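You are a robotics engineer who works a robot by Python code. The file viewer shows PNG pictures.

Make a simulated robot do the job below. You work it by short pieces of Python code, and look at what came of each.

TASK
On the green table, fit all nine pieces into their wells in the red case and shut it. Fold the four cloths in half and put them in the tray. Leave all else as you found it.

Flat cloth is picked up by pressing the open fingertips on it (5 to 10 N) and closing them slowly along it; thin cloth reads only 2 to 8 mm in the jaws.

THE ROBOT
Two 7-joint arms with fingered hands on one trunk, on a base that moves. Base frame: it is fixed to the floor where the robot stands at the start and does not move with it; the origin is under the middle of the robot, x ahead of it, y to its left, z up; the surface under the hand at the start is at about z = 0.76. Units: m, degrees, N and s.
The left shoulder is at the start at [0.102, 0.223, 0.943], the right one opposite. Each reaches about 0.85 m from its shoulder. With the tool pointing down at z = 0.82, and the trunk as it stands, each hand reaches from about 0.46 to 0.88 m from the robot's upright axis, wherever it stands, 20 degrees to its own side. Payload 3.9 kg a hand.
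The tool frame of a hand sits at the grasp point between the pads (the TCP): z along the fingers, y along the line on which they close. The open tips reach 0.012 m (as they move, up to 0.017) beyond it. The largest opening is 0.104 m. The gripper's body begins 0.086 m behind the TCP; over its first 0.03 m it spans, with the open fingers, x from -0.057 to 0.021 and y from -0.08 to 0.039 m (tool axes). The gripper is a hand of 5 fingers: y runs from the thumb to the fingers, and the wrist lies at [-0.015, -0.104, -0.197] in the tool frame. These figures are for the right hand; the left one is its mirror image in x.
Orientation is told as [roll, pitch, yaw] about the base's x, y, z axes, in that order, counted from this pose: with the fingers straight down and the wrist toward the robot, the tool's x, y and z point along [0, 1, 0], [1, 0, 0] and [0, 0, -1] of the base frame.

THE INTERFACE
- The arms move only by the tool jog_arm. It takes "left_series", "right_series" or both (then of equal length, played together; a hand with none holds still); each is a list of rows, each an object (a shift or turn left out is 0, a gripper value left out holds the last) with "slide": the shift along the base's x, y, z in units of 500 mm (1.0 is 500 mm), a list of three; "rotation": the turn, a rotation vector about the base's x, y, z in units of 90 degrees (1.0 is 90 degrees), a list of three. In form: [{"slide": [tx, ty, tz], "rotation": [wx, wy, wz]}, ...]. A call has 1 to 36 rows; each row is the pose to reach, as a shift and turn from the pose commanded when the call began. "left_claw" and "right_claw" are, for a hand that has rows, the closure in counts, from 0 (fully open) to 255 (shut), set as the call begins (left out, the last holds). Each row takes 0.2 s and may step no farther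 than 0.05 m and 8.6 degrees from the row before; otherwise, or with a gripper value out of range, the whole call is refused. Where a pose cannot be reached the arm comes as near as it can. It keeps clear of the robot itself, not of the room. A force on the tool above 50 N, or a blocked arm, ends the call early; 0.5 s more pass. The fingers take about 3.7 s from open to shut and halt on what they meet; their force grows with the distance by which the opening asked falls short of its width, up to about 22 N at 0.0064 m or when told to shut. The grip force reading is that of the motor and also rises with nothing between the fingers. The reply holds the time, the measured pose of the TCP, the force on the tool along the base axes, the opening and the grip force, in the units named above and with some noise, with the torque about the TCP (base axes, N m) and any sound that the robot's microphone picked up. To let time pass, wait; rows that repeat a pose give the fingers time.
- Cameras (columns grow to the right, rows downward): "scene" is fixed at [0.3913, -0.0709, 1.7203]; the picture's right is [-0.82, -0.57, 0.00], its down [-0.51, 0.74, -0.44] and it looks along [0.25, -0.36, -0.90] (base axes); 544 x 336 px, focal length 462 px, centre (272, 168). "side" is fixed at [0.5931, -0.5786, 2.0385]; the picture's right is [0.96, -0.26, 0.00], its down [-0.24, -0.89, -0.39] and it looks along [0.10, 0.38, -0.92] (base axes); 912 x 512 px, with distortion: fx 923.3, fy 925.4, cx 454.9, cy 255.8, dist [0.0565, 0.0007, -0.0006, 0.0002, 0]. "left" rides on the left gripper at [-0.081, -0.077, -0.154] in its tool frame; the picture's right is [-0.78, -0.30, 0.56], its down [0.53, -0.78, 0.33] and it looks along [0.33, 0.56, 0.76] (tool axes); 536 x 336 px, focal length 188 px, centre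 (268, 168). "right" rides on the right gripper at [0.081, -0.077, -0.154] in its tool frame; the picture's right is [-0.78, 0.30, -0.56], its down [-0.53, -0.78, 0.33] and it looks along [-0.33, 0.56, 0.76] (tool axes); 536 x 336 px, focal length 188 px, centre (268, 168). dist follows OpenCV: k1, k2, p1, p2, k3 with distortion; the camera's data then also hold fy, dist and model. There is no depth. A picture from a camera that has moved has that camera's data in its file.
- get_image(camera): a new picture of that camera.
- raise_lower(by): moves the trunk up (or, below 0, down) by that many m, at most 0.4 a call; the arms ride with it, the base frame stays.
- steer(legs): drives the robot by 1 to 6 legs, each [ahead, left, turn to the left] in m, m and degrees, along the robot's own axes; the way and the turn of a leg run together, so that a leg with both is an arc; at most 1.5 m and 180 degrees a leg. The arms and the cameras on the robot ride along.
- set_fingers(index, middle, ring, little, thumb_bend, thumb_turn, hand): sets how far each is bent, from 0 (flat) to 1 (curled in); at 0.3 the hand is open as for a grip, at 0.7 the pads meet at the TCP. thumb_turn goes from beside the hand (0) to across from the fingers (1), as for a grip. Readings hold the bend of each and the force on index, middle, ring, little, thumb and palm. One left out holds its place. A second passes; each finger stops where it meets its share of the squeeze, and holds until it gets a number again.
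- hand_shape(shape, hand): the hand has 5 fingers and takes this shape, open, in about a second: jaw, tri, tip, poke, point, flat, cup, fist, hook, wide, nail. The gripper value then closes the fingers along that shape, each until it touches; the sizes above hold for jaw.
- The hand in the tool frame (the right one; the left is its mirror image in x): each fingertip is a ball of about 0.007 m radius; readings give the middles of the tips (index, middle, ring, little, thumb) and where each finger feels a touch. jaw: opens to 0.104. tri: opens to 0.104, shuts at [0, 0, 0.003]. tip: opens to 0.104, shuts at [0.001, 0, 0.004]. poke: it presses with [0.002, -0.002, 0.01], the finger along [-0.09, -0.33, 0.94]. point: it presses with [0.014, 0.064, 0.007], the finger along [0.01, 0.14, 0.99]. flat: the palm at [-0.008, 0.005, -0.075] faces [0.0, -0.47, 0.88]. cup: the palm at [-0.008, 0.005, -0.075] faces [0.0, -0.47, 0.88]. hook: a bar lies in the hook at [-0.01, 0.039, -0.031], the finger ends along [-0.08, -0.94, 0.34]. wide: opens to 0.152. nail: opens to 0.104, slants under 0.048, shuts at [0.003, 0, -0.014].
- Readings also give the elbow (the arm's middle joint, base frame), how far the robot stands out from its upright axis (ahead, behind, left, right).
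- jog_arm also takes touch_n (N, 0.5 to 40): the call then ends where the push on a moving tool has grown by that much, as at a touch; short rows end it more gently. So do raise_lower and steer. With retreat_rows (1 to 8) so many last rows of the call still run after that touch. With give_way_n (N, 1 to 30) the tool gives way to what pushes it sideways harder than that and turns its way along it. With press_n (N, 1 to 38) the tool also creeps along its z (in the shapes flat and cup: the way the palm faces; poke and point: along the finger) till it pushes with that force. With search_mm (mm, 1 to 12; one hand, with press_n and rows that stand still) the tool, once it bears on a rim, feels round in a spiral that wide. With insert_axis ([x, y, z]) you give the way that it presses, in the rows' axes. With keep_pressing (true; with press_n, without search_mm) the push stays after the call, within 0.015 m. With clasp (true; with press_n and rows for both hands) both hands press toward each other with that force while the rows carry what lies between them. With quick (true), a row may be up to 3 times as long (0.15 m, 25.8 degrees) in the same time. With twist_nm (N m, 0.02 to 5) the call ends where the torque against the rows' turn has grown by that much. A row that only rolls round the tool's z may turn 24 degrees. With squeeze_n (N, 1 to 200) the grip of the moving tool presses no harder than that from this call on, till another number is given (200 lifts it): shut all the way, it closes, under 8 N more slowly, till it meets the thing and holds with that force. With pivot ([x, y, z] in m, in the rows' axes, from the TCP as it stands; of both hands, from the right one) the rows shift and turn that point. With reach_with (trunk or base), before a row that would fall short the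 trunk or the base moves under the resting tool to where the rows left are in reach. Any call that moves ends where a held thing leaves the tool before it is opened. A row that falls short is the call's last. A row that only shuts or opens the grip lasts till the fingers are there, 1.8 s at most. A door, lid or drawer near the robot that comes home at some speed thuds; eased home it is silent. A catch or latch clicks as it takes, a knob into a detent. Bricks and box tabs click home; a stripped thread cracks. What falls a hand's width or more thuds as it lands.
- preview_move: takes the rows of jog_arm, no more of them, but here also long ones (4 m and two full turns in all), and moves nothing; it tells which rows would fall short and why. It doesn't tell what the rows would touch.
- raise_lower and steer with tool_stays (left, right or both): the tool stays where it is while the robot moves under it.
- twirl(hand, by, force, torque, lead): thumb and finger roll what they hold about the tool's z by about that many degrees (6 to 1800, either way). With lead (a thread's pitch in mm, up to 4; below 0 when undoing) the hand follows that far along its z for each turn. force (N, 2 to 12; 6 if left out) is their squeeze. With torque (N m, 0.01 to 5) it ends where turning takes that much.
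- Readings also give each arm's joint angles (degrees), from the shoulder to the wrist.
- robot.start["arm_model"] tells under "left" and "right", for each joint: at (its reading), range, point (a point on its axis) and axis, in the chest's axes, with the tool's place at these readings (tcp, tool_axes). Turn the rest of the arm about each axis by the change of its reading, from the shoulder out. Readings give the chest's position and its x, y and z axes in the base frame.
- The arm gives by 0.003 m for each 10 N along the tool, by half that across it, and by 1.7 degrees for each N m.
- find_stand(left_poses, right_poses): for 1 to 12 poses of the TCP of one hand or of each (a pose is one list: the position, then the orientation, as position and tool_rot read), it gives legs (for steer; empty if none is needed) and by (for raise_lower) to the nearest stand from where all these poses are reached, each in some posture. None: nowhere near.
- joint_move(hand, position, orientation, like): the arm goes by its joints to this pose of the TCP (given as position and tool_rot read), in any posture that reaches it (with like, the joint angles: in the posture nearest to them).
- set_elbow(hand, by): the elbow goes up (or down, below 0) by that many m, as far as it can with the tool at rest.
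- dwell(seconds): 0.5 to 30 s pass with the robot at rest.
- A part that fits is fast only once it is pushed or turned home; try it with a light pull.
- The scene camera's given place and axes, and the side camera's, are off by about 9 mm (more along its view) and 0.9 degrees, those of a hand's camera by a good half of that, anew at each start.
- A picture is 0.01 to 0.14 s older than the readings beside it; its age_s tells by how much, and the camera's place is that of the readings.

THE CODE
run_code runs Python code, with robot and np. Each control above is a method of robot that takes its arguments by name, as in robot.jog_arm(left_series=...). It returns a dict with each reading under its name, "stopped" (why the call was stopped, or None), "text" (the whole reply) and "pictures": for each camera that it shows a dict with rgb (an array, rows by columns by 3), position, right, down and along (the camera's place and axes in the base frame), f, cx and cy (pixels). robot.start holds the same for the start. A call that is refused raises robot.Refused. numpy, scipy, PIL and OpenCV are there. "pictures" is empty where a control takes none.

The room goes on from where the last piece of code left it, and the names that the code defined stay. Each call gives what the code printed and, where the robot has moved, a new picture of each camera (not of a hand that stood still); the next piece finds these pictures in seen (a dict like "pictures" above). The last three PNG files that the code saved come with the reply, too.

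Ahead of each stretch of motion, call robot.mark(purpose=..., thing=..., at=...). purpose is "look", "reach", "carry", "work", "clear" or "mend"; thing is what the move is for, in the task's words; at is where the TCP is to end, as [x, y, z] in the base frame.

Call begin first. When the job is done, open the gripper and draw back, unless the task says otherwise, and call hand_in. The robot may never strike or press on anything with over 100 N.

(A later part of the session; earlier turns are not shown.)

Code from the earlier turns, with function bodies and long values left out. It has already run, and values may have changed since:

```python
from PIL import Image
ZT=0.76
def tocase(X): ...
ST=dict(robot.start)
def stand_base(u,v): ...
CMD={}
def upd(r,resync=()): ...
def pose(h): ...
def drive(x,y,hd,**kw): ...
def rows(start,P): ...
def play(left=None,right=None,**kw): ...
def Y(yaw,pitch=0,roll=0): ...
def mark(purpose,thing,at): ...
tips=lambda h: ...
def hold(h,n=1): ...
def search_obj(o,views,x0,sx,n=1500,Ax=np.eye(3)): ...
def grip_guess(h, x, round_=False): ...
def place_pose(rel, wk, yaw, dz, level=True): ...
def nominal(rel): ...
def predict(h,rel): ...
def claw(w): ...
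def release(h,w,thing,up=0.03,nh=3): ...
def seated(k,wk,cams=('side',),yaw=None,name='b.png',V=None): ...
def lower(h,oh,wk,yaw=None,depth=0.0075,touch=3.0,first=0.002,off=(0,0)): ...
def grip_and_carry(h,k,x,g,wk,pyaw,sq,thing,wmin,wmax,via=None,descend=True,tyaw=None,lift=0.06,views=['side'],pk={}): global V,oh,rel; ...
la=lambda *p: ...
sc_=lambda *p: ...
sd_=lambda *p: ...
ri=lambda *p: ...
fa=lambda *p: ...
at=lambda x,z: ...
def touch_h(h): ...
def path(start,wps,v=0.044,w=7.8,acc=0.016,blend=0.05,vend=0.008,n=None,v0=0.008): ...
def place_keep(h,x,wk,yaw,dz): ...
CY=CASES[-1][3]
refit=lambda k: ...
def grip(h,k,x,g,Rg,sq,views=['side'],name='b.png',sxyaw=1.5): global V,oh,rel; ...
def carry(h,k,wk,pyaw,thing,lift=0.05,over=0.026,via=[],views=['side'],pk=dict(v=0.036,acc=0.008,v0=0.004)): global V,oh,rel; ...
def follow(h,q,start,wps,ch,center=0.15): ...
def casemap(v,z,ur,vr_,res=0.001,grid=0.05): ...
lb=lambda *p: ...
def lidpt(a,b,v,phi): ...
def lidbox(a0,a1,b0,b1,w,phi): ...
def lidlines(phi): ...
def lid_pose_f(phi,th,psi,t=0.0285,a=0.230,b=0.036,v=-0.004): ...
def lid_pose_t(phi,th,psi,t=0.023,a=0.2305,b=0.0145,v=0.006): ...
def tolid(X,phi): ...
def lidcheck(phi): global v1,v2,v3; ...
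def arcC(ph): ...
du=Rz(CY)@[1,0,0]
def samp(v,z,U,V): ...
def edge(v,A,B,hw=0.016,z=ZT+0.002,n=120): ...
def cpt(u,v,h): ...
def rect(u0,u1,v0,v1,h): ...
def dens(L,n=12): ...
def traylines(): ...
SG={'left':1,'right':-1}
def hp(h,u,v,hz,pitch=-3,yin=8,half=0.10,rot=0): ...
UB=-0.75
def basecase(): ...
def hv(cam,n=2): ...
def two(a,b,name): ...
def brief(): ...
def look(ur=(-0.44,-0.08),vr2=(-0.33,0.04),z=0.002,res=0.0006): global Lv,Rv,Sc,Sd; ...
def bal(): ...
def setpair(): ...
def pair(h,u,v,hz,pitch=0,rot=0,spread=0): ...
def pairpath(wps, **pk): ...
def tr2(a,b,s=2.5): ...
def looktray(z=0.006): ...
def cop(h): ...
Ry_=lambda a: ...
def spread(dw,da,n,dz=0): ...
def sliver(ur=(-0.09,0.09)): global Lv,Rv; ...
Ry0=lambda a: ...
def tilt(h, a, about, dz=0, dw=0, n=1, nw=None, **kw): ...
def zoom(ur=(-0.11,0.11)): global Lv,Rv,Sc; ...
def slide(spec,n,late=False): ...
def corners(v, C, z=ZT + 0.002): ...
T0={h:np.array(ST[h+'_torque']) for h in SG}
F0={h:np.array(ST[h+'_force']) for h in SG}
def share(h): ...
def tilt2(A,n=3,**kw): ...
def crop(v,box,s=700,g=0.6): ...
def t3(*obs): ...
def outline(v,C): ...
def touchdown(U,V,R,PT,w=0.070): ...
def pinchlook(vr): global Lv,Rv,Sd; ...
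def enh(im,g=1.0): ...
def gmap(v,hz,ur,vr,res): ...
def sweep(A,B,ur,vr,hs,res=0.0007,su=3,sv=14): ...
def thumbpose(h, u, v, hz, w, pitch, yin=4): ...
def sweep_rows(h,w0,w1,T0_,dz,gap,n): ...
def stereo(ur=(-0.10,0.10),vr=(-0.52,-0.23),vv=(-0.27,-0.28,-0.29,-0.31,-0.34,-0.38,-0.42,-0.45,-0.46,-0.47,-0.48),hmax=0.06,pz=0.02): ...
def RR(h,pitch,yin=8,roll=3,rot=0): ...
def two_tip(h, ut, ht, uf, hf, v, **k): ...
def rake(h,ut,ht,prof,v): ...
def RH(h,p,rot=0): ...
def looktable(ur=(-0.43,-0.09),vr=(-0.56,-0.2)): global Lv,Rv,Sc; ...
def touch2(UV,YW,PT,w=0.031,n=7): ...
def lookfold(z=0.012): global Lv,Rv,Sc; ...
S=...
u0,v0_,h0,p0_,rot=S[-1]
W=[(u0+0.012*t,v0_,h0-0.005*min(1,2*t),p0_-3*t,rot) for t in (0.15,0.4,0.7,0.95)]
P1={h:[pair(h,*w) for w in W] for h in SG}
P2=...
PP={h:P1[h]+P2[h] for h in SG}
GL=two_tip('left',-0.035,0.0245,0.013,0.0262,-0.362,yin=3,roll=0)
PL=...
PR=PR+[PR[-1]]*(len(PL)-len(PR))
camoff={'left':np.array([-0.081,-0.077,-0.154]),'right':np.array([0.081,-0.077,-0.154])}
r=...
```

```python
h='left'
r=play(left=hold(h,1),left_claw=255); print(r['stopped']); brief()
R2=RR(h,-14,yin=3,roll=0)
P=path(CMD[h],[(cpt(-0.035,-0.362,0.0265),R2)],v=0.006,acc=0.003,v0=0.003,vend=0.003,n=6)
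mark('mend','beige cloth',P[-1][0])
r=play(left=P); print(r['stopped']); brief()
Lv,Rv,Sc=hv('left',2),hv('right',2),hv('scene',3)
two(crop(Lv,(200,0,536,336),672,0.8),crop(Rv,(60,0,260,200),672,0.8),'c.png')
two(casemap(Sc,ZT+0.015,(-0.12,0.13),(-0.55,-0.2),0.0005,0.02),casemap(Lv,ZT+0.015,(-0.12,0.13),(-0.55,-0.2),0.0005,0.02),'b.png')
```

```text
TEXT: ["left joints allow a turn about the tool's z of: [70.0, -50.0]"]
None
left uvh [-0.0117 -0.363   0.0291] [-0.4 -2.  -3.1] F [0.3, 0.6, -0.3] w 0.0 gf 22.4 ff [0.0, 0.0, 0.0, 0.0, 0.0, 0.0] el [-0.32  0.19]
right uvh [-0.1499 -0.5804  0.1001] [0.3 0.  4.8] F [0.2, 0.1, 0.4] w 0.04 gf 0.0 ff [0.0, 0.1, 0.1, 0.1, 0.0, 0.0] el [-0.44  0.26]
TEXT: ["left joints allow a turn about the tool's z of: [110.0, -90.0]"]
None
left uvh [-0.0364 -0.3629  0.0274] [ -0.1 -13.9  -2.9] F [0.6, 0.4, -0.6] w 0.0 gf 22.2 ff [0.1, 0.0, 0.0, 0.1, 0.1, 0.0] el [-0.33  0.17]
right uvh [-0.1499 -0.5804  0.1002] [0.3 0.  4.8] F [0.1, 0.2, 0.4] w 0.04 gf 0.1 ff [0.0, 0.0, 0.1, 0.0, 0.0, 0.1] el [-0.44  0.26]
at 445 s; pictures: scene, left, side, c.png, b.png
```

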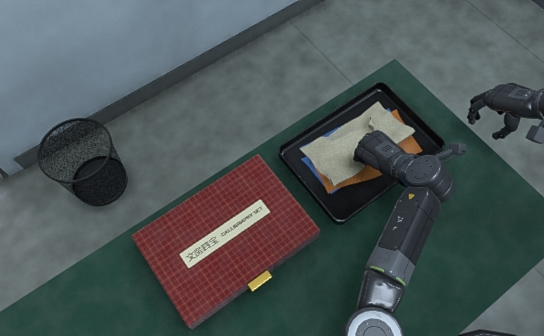

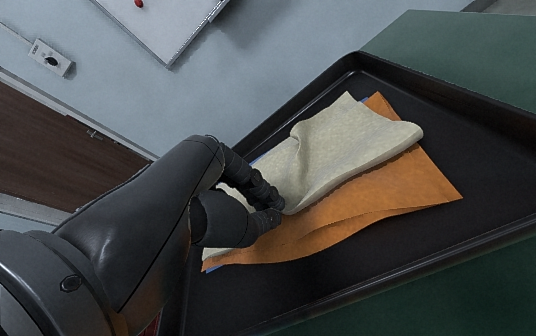

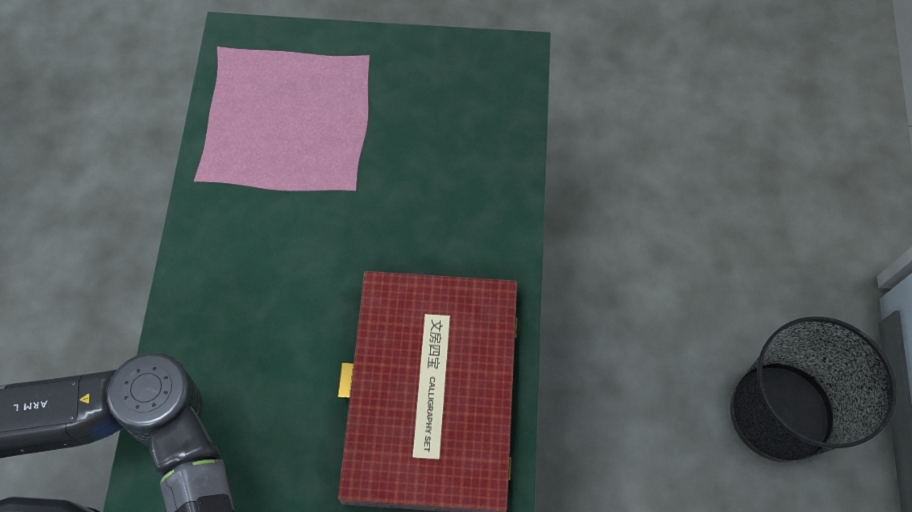

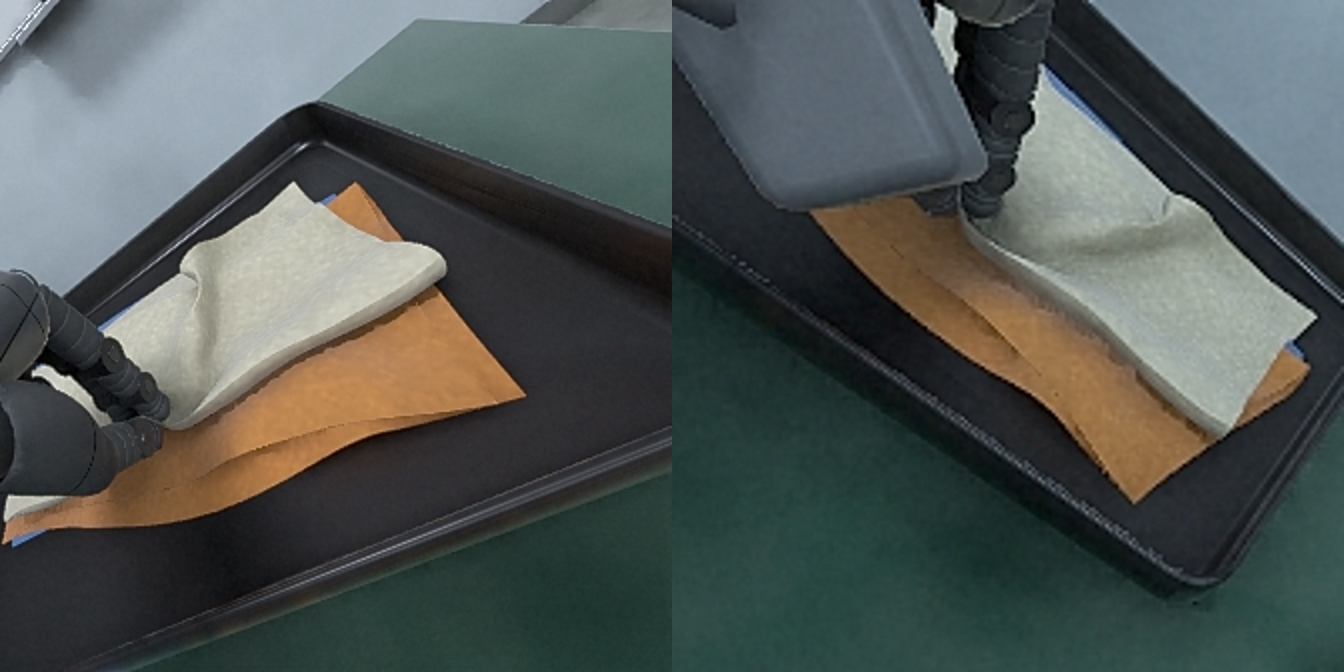

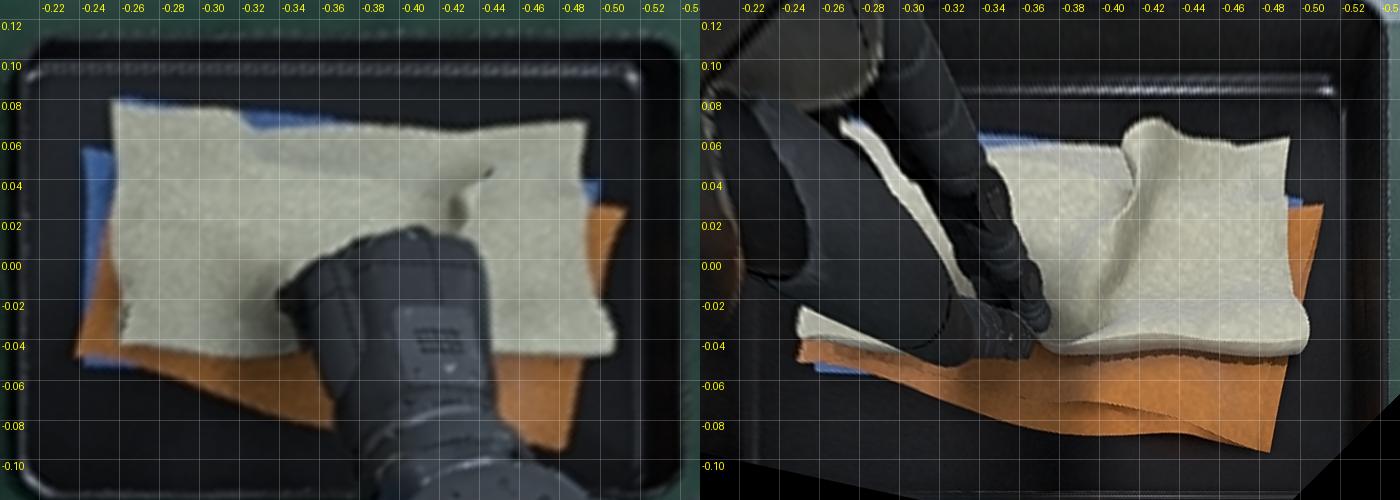

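```python
h='left'; p0,R2=CMD[h]
A=[(p0-np.r_[du[:2],0]*0.002*i+[0,0,0.0015*i],R2) for i in (1,2,3,4)]
ub,vb,_=basecase()
P=A+path(A[-1],[(cpt(-0.048,-0.355,0.085),RR(h,-8,yin=4,roll=0),0.02),(cpt(-0.10,-0.29,0.095),RR(h,-3,yin=5,roll=0))],v=0.02,acc=0.006,v0=0.005,vend=0.005)
PR=path(CMD['right'],[(cpt(-0.10,-0.49,0.095),RR('right',-3,yin=5,roll=0))],n=8,v=0.02,acc=0.005); PR=hold('right',len(P)-8)+PR
print(np.round([np.linalg.norm(a[0]+a[1]@camoff['left']-b[0]-b[1]@camoff['right']) for a,b in zip(P,PR)],3))
mark('clear','beige cloth',P[-1][0])
r=play(left=P,left_claw=claw(0.04)); print(r['stopped']); brief()
Lv,Rv,Sc=hv('left',4),hv('right',4),hv('scene',5)
two(crop(Lv,(200,0,536,336),672,0.8),crop(Rv,(60,0,300,240),672,0.8),'c.png')
two(casemap(Sc,ZT+0.015,(-0.12,0.13),(-0.55,-0.2),0.0005,0.02),casemap(Lv,ZT+0.015,(-0.12,0.13),(-0.55,-0.2),0.0005,0.02),'b.png')
```

```text
[0.143 0.14  0.138 0.136 0.131 0.117 0.1   0.085 0.072 0.064 0.058 0.056 0.053]
TEXT: ["left joints allow a turn about the tool's z of: [120.0, -110.0]"]
None
left uvh [-0.1006 -0.2905  0.0948] [-0.4 -2.7 -4.9] F [0.4, 0.3, -0.2] w 0.0414 gf 0.1 ff [0.1, 0.1, 0.0, 0.0, 0.0, 0.0] el [-0.35  0.21]
right uvh [-0.1499 -0.5803  0.1002] [0.3 0.  4.8] F [0.1, 0.1, 0.4] w 0.04 gf 0.0 ff [0.0, 0.0, 0.1, 0.0, 0.0, 0.0] el [-0.44  0.27]
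at 448 s; pictures: scene, left, side, c.png, b.png
```

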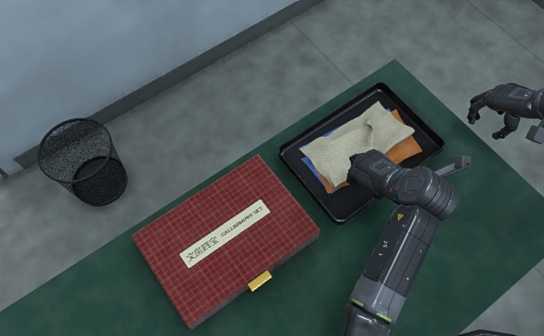

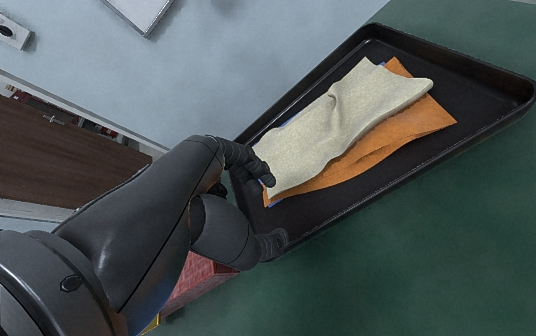

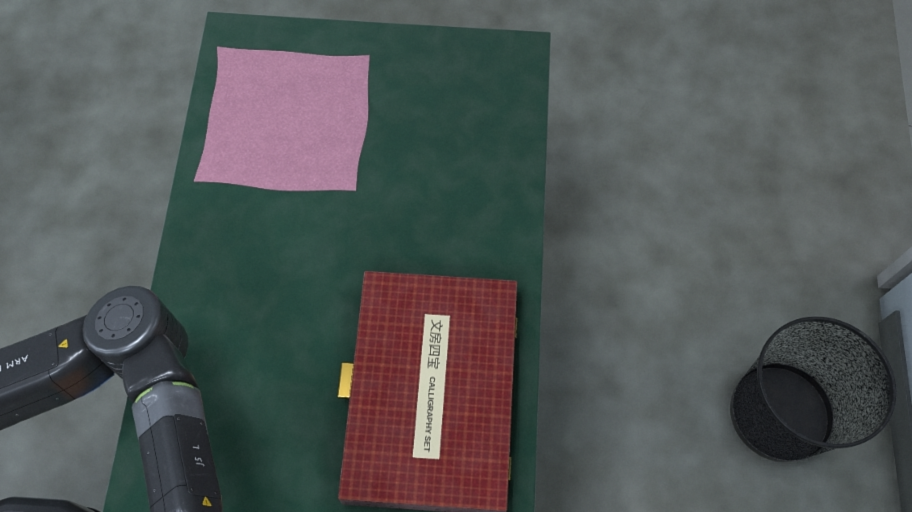

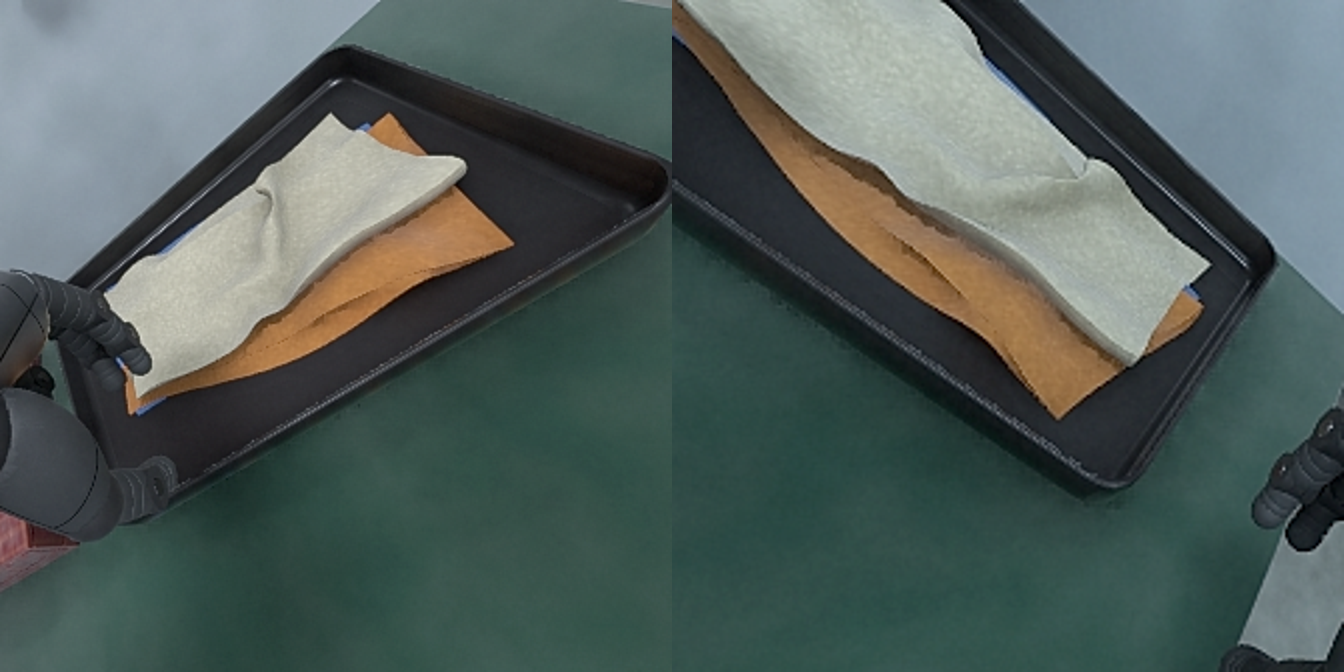

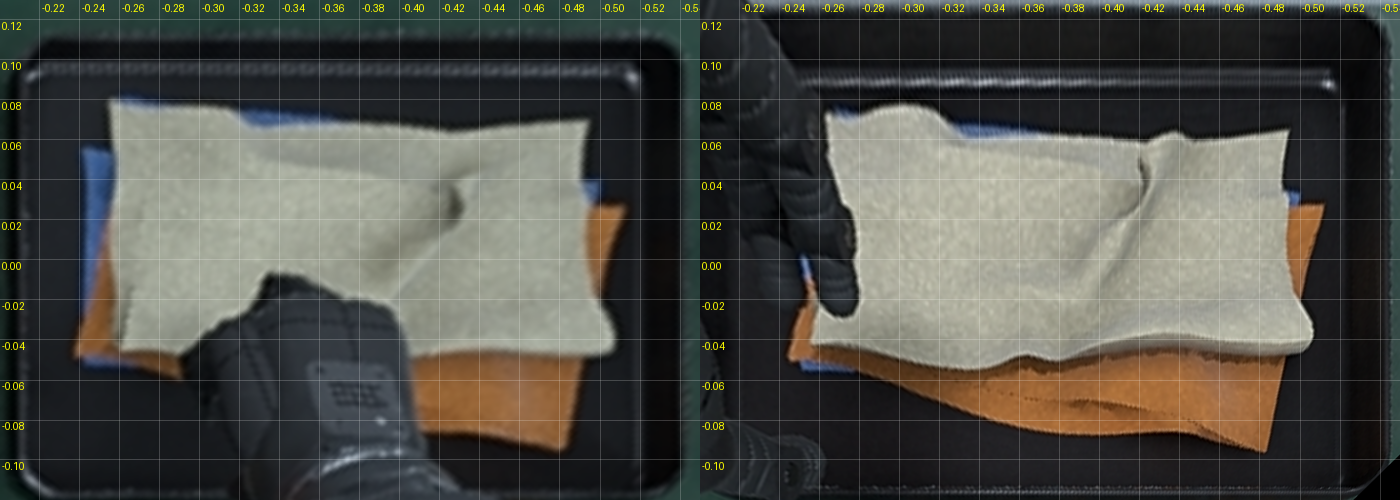

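```python
def enh2(im,lo=110,hi=200):
    a=np.asarray(im).astype(np.float32); return Image.fromarray(np.clip((a-lo)/(hi-lo)*255,0,255).astype(np.uint8))
Lv,Rv,Sc=hv('left',8),hv('right',8),hv('scene',10)
two(enh2(crop(Lv,(310,45,400,135),700,1.0),90,200),enh2(crop(Lv,(235,105,325,195),700,1.0),90,200),'a.png')
two(enh2(crop(Sc,(295,115,355,175),700,1.0),80,200),enh2(crop(Rv,(190,40,270,120),700,1.0),70,190),'b.png')
```

```text
at 448 s; pictures: a.png, b.png
```

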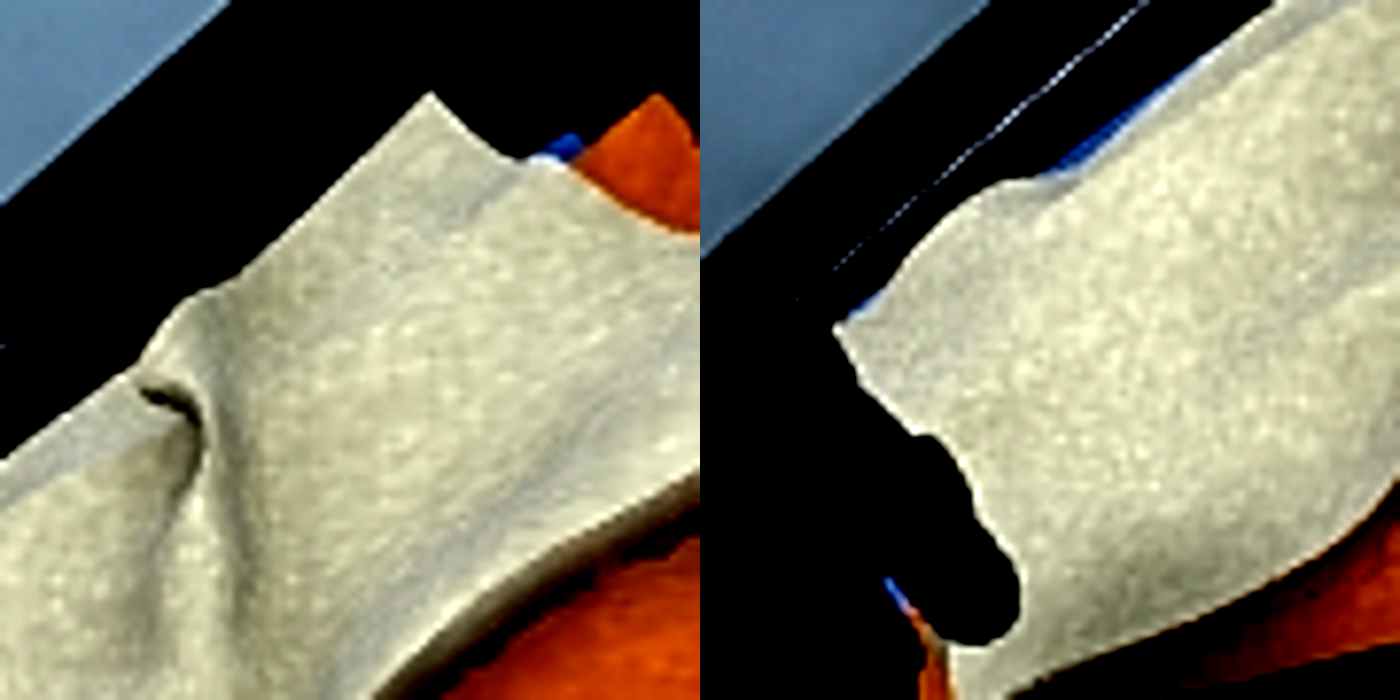

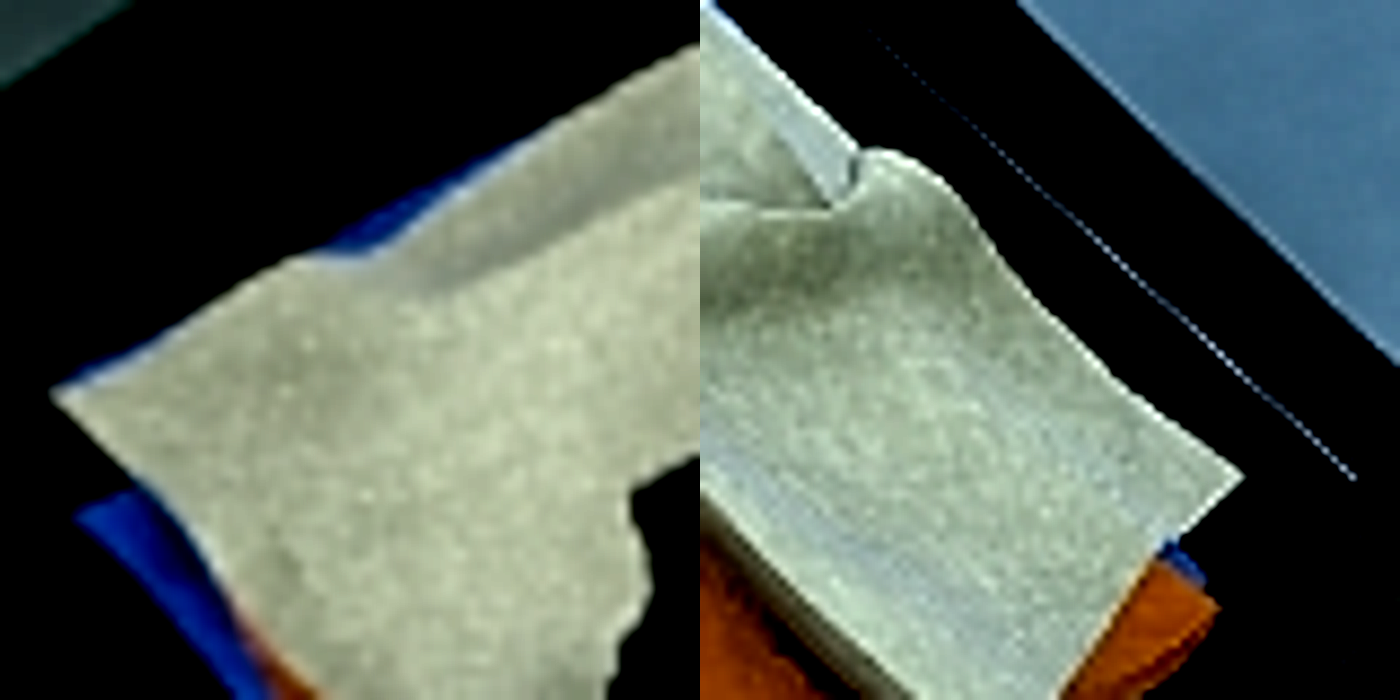

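```python
for h in SG: CMD[h]=pose(h)
ub,vb,_=basecase()
BU,BV,BR=-0.2705,0.431,0.8
PT={'left':0.2,'right':0.25}
PP={}
for h in SG:
    b=hp(h,BU,vb,0.045,PT[h],yin=4,half=0.106,rot=BR); c=tocase(CMD[h][0]); cb=tocase(b[0])
    a=(cpt(-0.19,(c[1]+cb[1])/2,0.085),b[1])
    PP[h]=path(CMD[h],[a,b],v=0.035,n=10)
print(np.round([np.linalg.norm(a[0]+a[1]@camoff['left']-b[0]-b[1]@camoff['right']) for a,b in zip(PP['left'],PP['right'])],3))
mark('reach','pink cloth',hp('left',BU,BV,0.011,0,yin=4,half=0.106,rot=BR)[0])
r=play(**PP); print(r['stopped']); brief()
Sc=hv('scene',6)
two(casemap(Sc,ZT+0.012,(-0.15,0.15),(-0.56,-0.18),0.0005,0.02),crop(Sc,(270,70,450,230),675),'c.png')
xy=stand_base(UB,BV-0.006); r=drive(xy[0],xy[1],CY); print(r['stopped'],basecase()); brief()
look((-0.44,-0.1),(0.26,0.62))
```

```text
[0.144 0.132 0.117 0.103 0.092 0.082 0.074 0.068 0.064 0.061]
TEXT: ["left joints allow a turn about the tool's z of: [240.0, -130.0]", "right joints allow a turn about the tool's z of: [300.0, -50.0]"]
None
left uvh [-0.2718 -0.2641  0.046 ] [ 0.2 -0.2 -3.5] F [0.4, 0.4, -0.3] w 0.0414 gf 0.0 ff [0.1, 0.0, 0.1, 0.0, 0.1, 0.0] el [-0.39  0.2 ]
right uvh [-0.2687 -0.4765  0.0449] [-0.1  0.4  4.8] F [0.2, 0.0, 0.4] w 0.04 gf 0.1 ff [0.0, 0.0, 0.0, 0.0, 0.0, 0.1] el [-0.41  0.27]
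None (np.float64(-0.7505389752312056), np.float64(0.43087974466133083), np.float64(0.11115377923116654))
left uvh [-0.274   0.5431  0.0458] [ 0.2 -0.1 -2.6] F [0.1, 0.3, -0.3] w 0.0414 gf 0.0 ff [0.1, 0.0, 0.1, 0.0, 0.1, 0.0] el [-0.4  0.2]
right uvh [-0.2697  0.3308  0.0449] [0.  0.4 5.3] F [0.3, 0.2, 0.5] w 0.04 gf 0.0 ff [0.0, 0.1, 0.0, 0.1, 0.1, 0.0] el [-0.41  0.27]
at 455 s; pictures: scene, right, left, side, c.png, a.png, b.png
```

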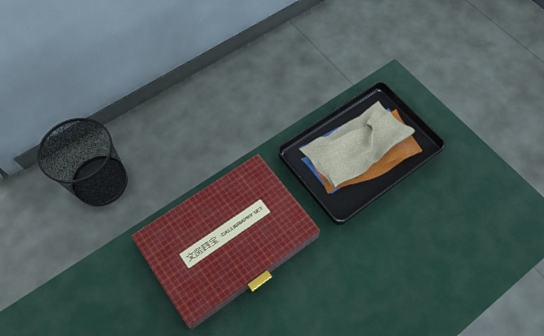

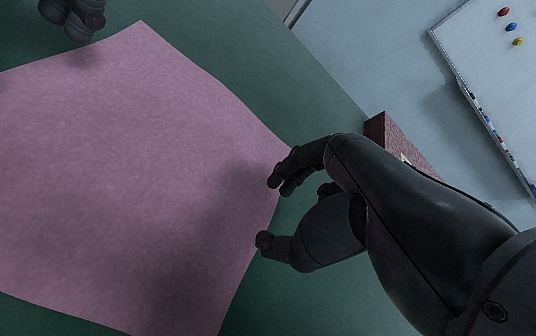

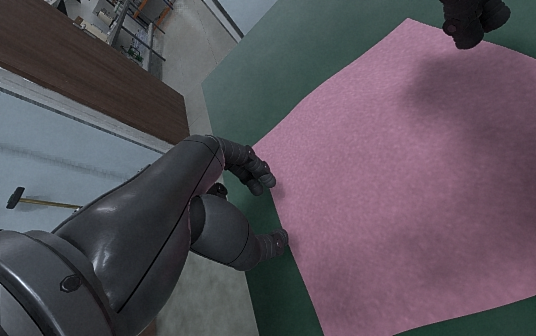

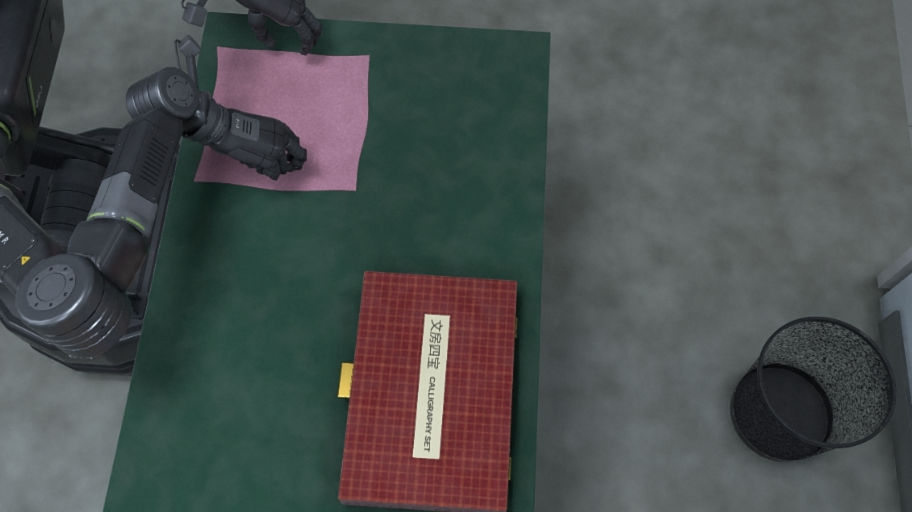

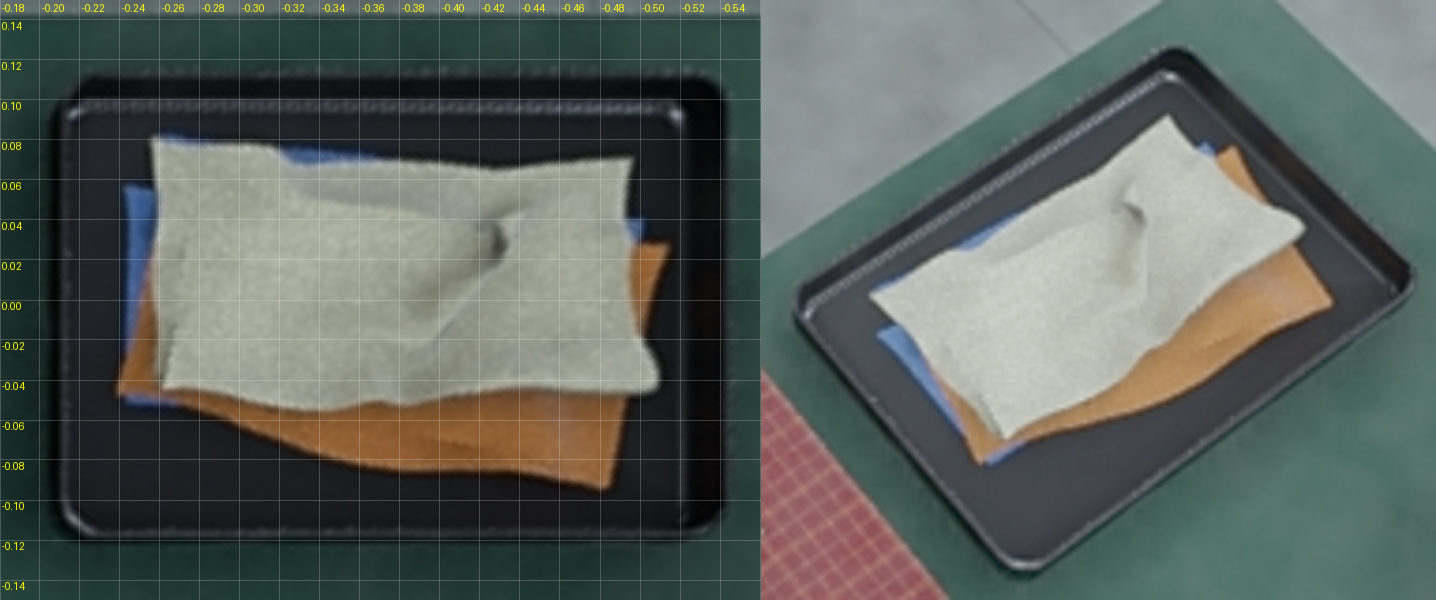

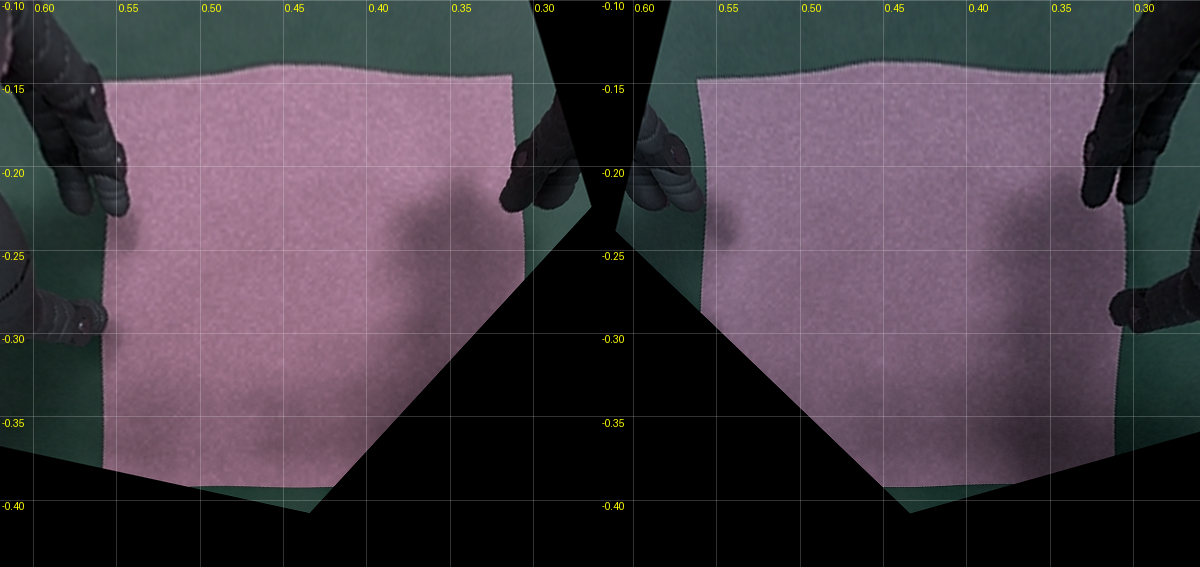

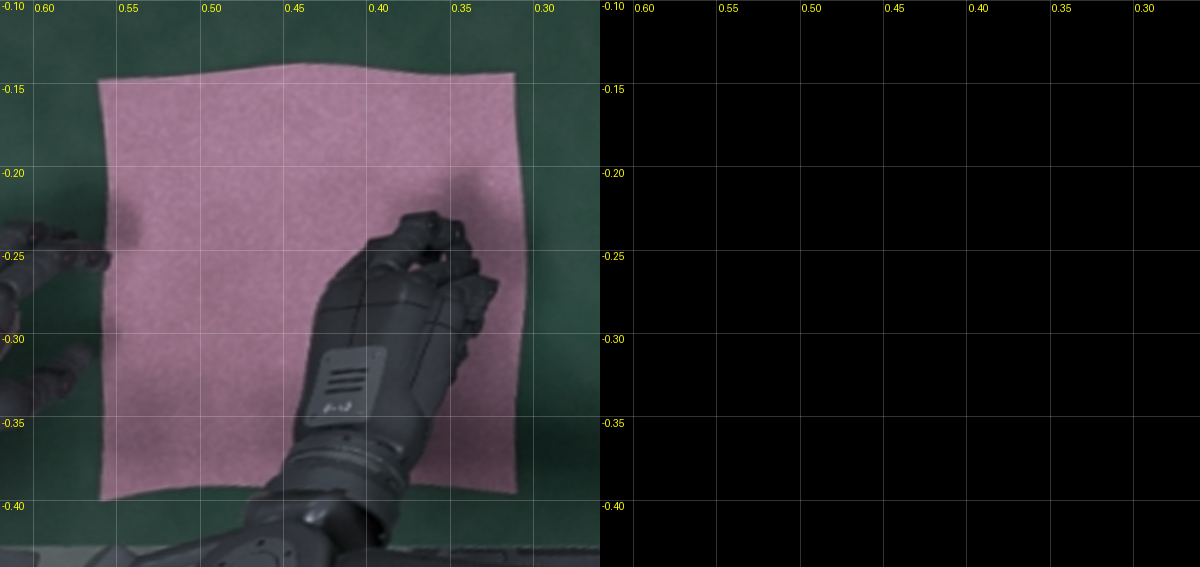

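```python
UV={'left':(-0.2745,0.5365),'right':(-0.2715,0.3255)}
def touch3(UV,YW,PT,n=5):
    for h in SG: CMD[h]=pose(h)
    G={h:lambda z,h=h:(cpt(UV[h][0],UV[h][1],z),Y(CY+YW[h],pitch=PT[h])) for h in SG}
    PP={h:path(CMD[h],[G[h](0.0145)],v=0.012,acc=0.004,v0=0.005,vend=0.003,n=n) for h in SG}
    r=play(**PP); print(r['stopped']); brief()
    for h in SG: F0[h]=np.array(ST[h+'_force']); T0[h]=np.array(ST[h+'_torque'])
    r=play(**{h:[G[h](z) for z in (0.0125,0.012,0.012,0.012)] for h in SG},press_n=8)
    print(r['stopped'],[np.round(share(h),2) for h in SG]); brief()
    for h in SG: print(np.round(np.array([tocase(t) for t in tips(h)])[[0,1,4]]+[0,0,0.018],4))
touch3(UV,{'left':-2.7,'right':4.5},{'left':0.15,'right':0.15})
look((-0.44,-0.1),(0.26,0.62))
```

```text
TEXT: ["left joints allow a turn about the tool's z of: [240.0, -90.0]", "right joints allow a turn about the tool's z of: [300.0, -50.0]"]
None
left uvh [-0.2743  0.5366  0.0146] [ 0.2  0.  -2.6] F [0.4, 0.5, -0.3] w 0.0414 gf 0.0 ff [0.1, 0.1, 0.1, 0.0, 0.0, 0.0] el [-0.39  0.18]
right uvh [-0.2718  0.3261  0.0144] [-0.   0.5  4.8] F [0.2, 0.1, 0.4] w 0.04 gf 0.1 ff [0.0, 0.0, 0.1, 0.1, 0.1, 0.0] el [-0.4   0.26]
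TEXT: ["left joints allow a turn about the tool's z of: [240.0, -90.0]", "right joints allow a turn about the tool's z of: [300.0, -50.0]"]
None [array([7.39, 1.12]), array([9.6 , 0.43])]
left uvh [-0.2735  0.5365  0.0099] [-0.  -0.4 -2.6] F [1.5, -1.5, 7.1] w 0.0355 gf 0.1 ff [0.0, 0.0, 0.0, 0.1, 0.0, 0.1] el [-0.39  0.17]
right uvh [-0.2711  0.3256  0.0108] [0.  0.  4.5] F [-1.1, -0.9, 10.0] w 0.0411 gf 0.1 ff [0.0, 0.1, 0.1, 0.1, 0.0, 0.0] el [-0.4   0.25]
[[-0.2495  0.5276  0.0077]
 [-0.2491  0.544   0.0068]
 [-0.2917  0.5368  0.0084]]
[[-0.2454  0.3368  0.0069]
 [-0.2437  0.3189  0.0066]
 [-0.3007  0.3221  0.0077]]
at 458 s; pictures: scene, right, left, side, a.png, b.png
```

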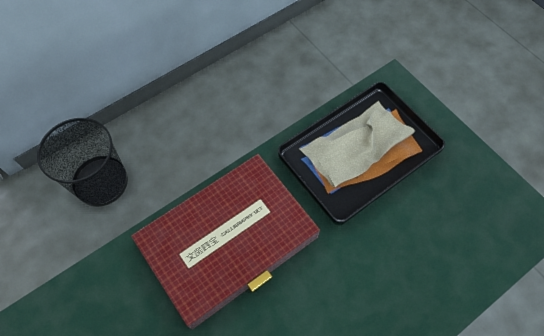

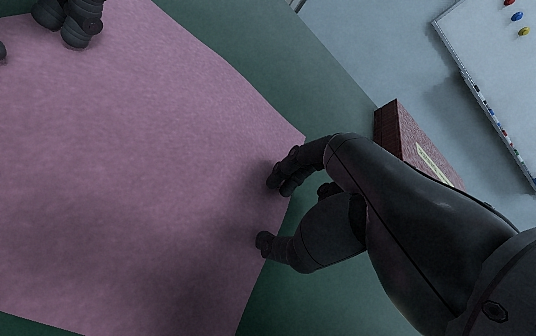

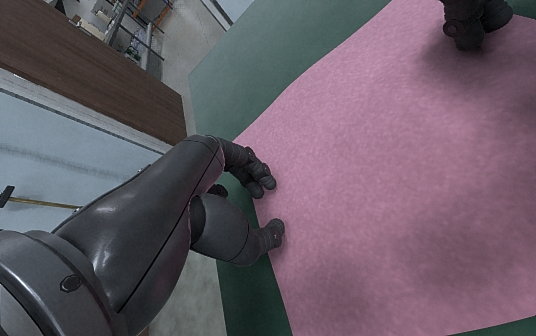

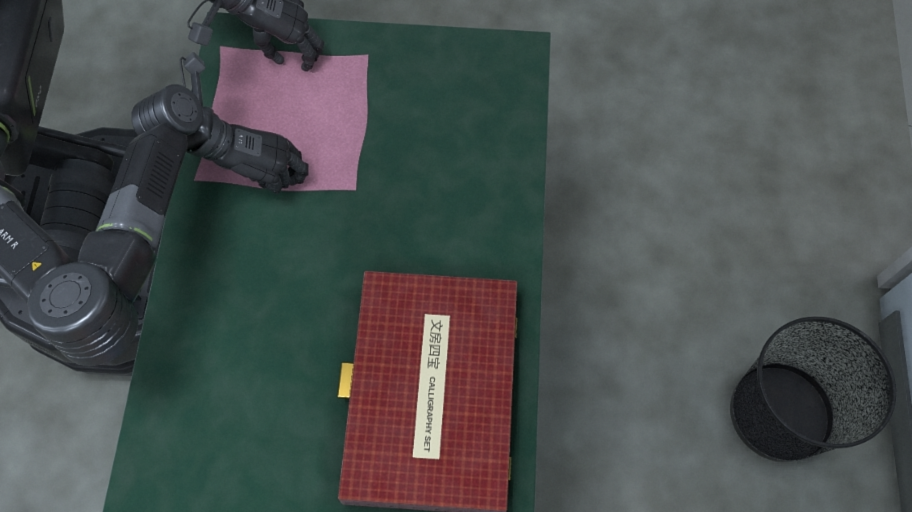

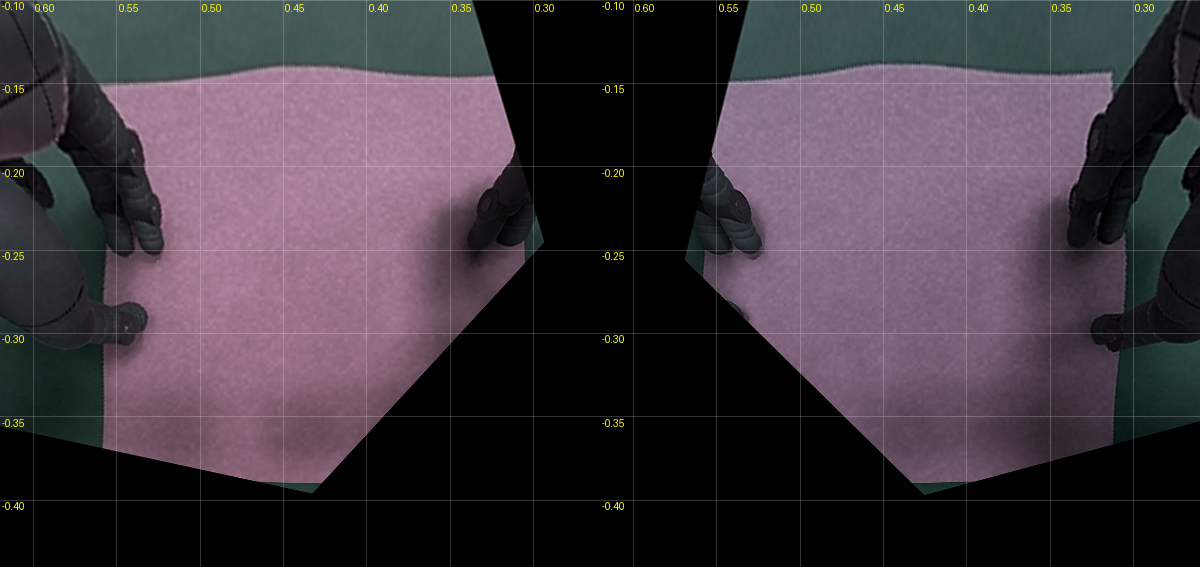

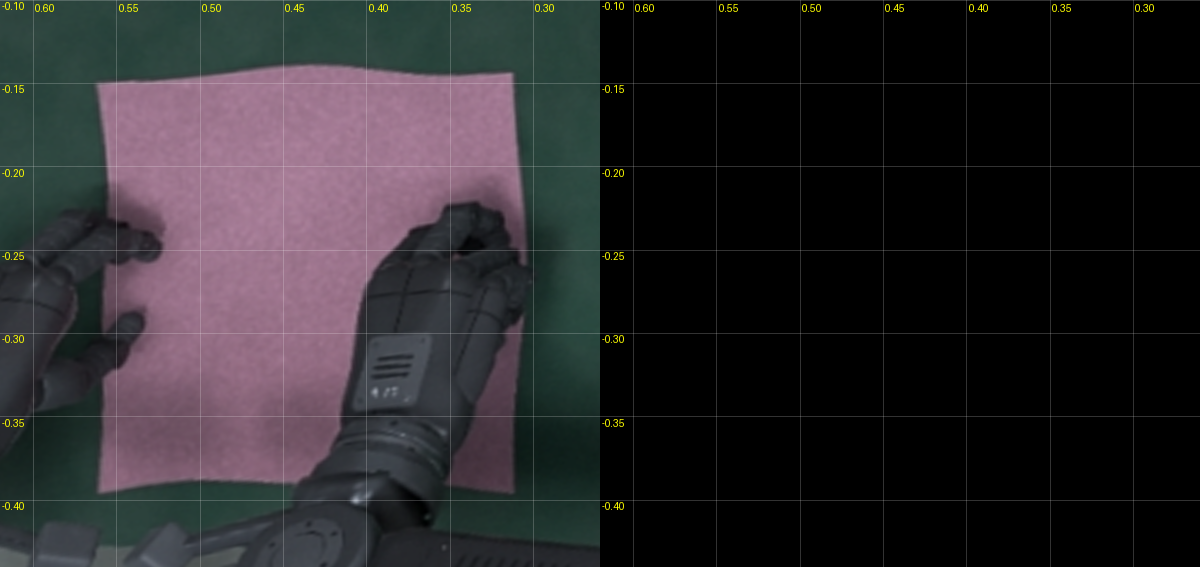

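```python
r=upd(robot.dwell(seconds=0.5)); brief(); print([np.round(share(h),2) for h in SG])
for h in SG: print(np.round(np.array([tocase(t) for t in tips(h)])[[0,1,4]]+[0,0,0.018],4))
```

```text
left uvh [-0.2744  0.5365  0.0102] [-0.3 -0.3 -2.5] F [0.9, 0.5, 7.8] w 0.0374 gf 0.1 ff [0.0, 0.0, 0.0, 0.0, 0.6, 0.0] el [-0.39  0.17]
right uvh [-0.2712  0.3256  0.0108] [ 0.  -0.1  4.5] F [-0.9, -1.3, 9.4] w 0.0411 gf 0.1 ff [0.1, 0.1, 0.0, 0.0, 0.0, 0.0] el [-0.4   0.25]
[array([8.1 , 0.75]), array([9.  , 0.42])]
[[-0.2493  0.5273  0.0066]
 [-0.2478  0.5444  0.006 ]
 [-0.2988  0.5379  0.0066]]
[[-0.2455  0.3367  0.0069]
 [-0.2439  0.3189  0.0066]
 [-0.3008  0.322   0.0076]]
at 458 s; pictures: scene, left, side
```

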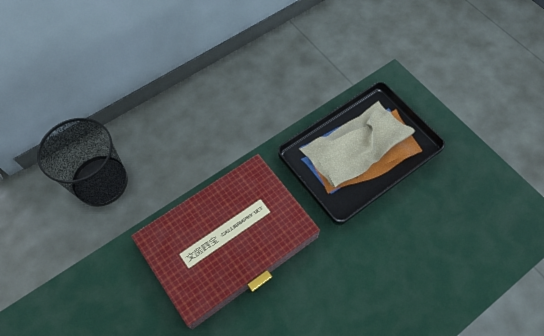

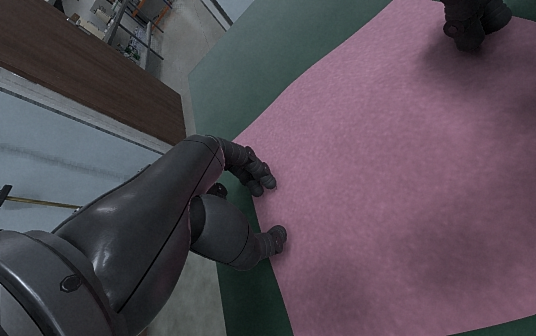

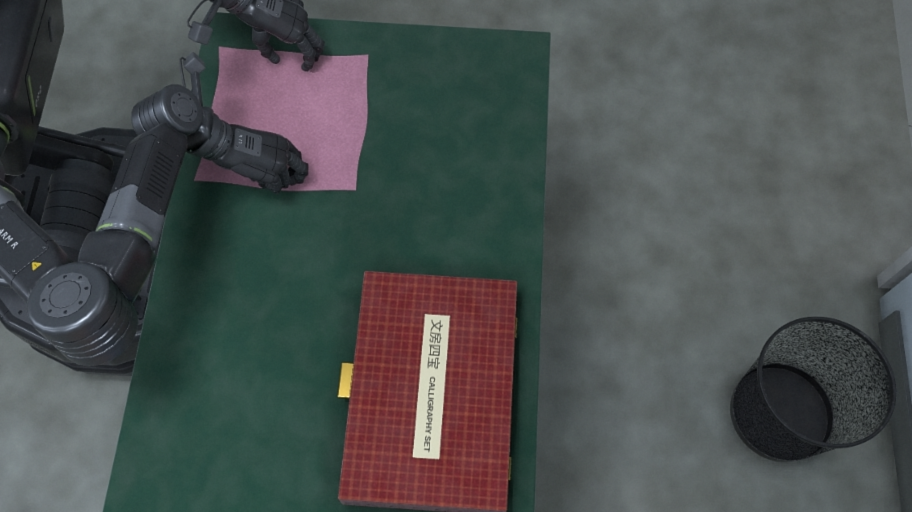

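```python
for h in SG: CMD[h]=pose(h)
mark('work','pink cloth',pose('left')[0])
t0=ST['clock']
r=play(left=hold('left',2),right=hold('right',2),left_claw=255,right_claw=255,press_n=8)
print(r['stopped'],ST['clock']-t0); brief()
for h in SG: print(np.round(np.array([tocase(t) for t in tips(h)])[[0,1,4]]+[0,0,0.018],4))
pinchlook((0.27,0.59))
two(crop(Rv,(0,0,140,140),700,0.6),crop(Lv,(396,0,536,140),700,0.6),'c.png')
```

```text
TEXT: ["left joints allow a turn about the tool's z of: [240.0, -90.0]", "right joints allow a turn about the tool's z of: [300.0, -50.0]", 'stopped in row 1 (left hand): the held thing left the tool; the commanded pose is now the measured one']
stopped in row 1 (left hand): the held thing left the tool; the commanded pose is now the measured one 2.6999999999999886
left uvh [-0.2738  0.5364  0.01  ] [-0.4 -0.1 -2.6] F [0.4, 0.4, 5.4] w 0.0 gf 0.1 ff [0.0, 0.0, 0.1, 0.0, 0.0, 0.1] el [-0.39  0.17]
right uvh [-0.2717  0.3266  0.0103] [0.  0.1 4.5] F [-0.2, 1.1, 1.7] w 0.0004 gf 21.7 ff [0.0, 0.0, 0.1, 0.0, 0.1, 0.0] el [-0.4   0.25]
[[-0.2625  0.5281  0.0065]
 [-0.2743  0.5449  0.007 ]
 [-0.2753  0.5347  0.0082]]
[[-0.2757  0.3333  0.0077]
 [-0.2725  0.3176  0.008 ]
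 [-0.2864  0.3253  0.0086]]
at 462 s; pictures: scene, right, left, side, a.png, b.png, c.png
```

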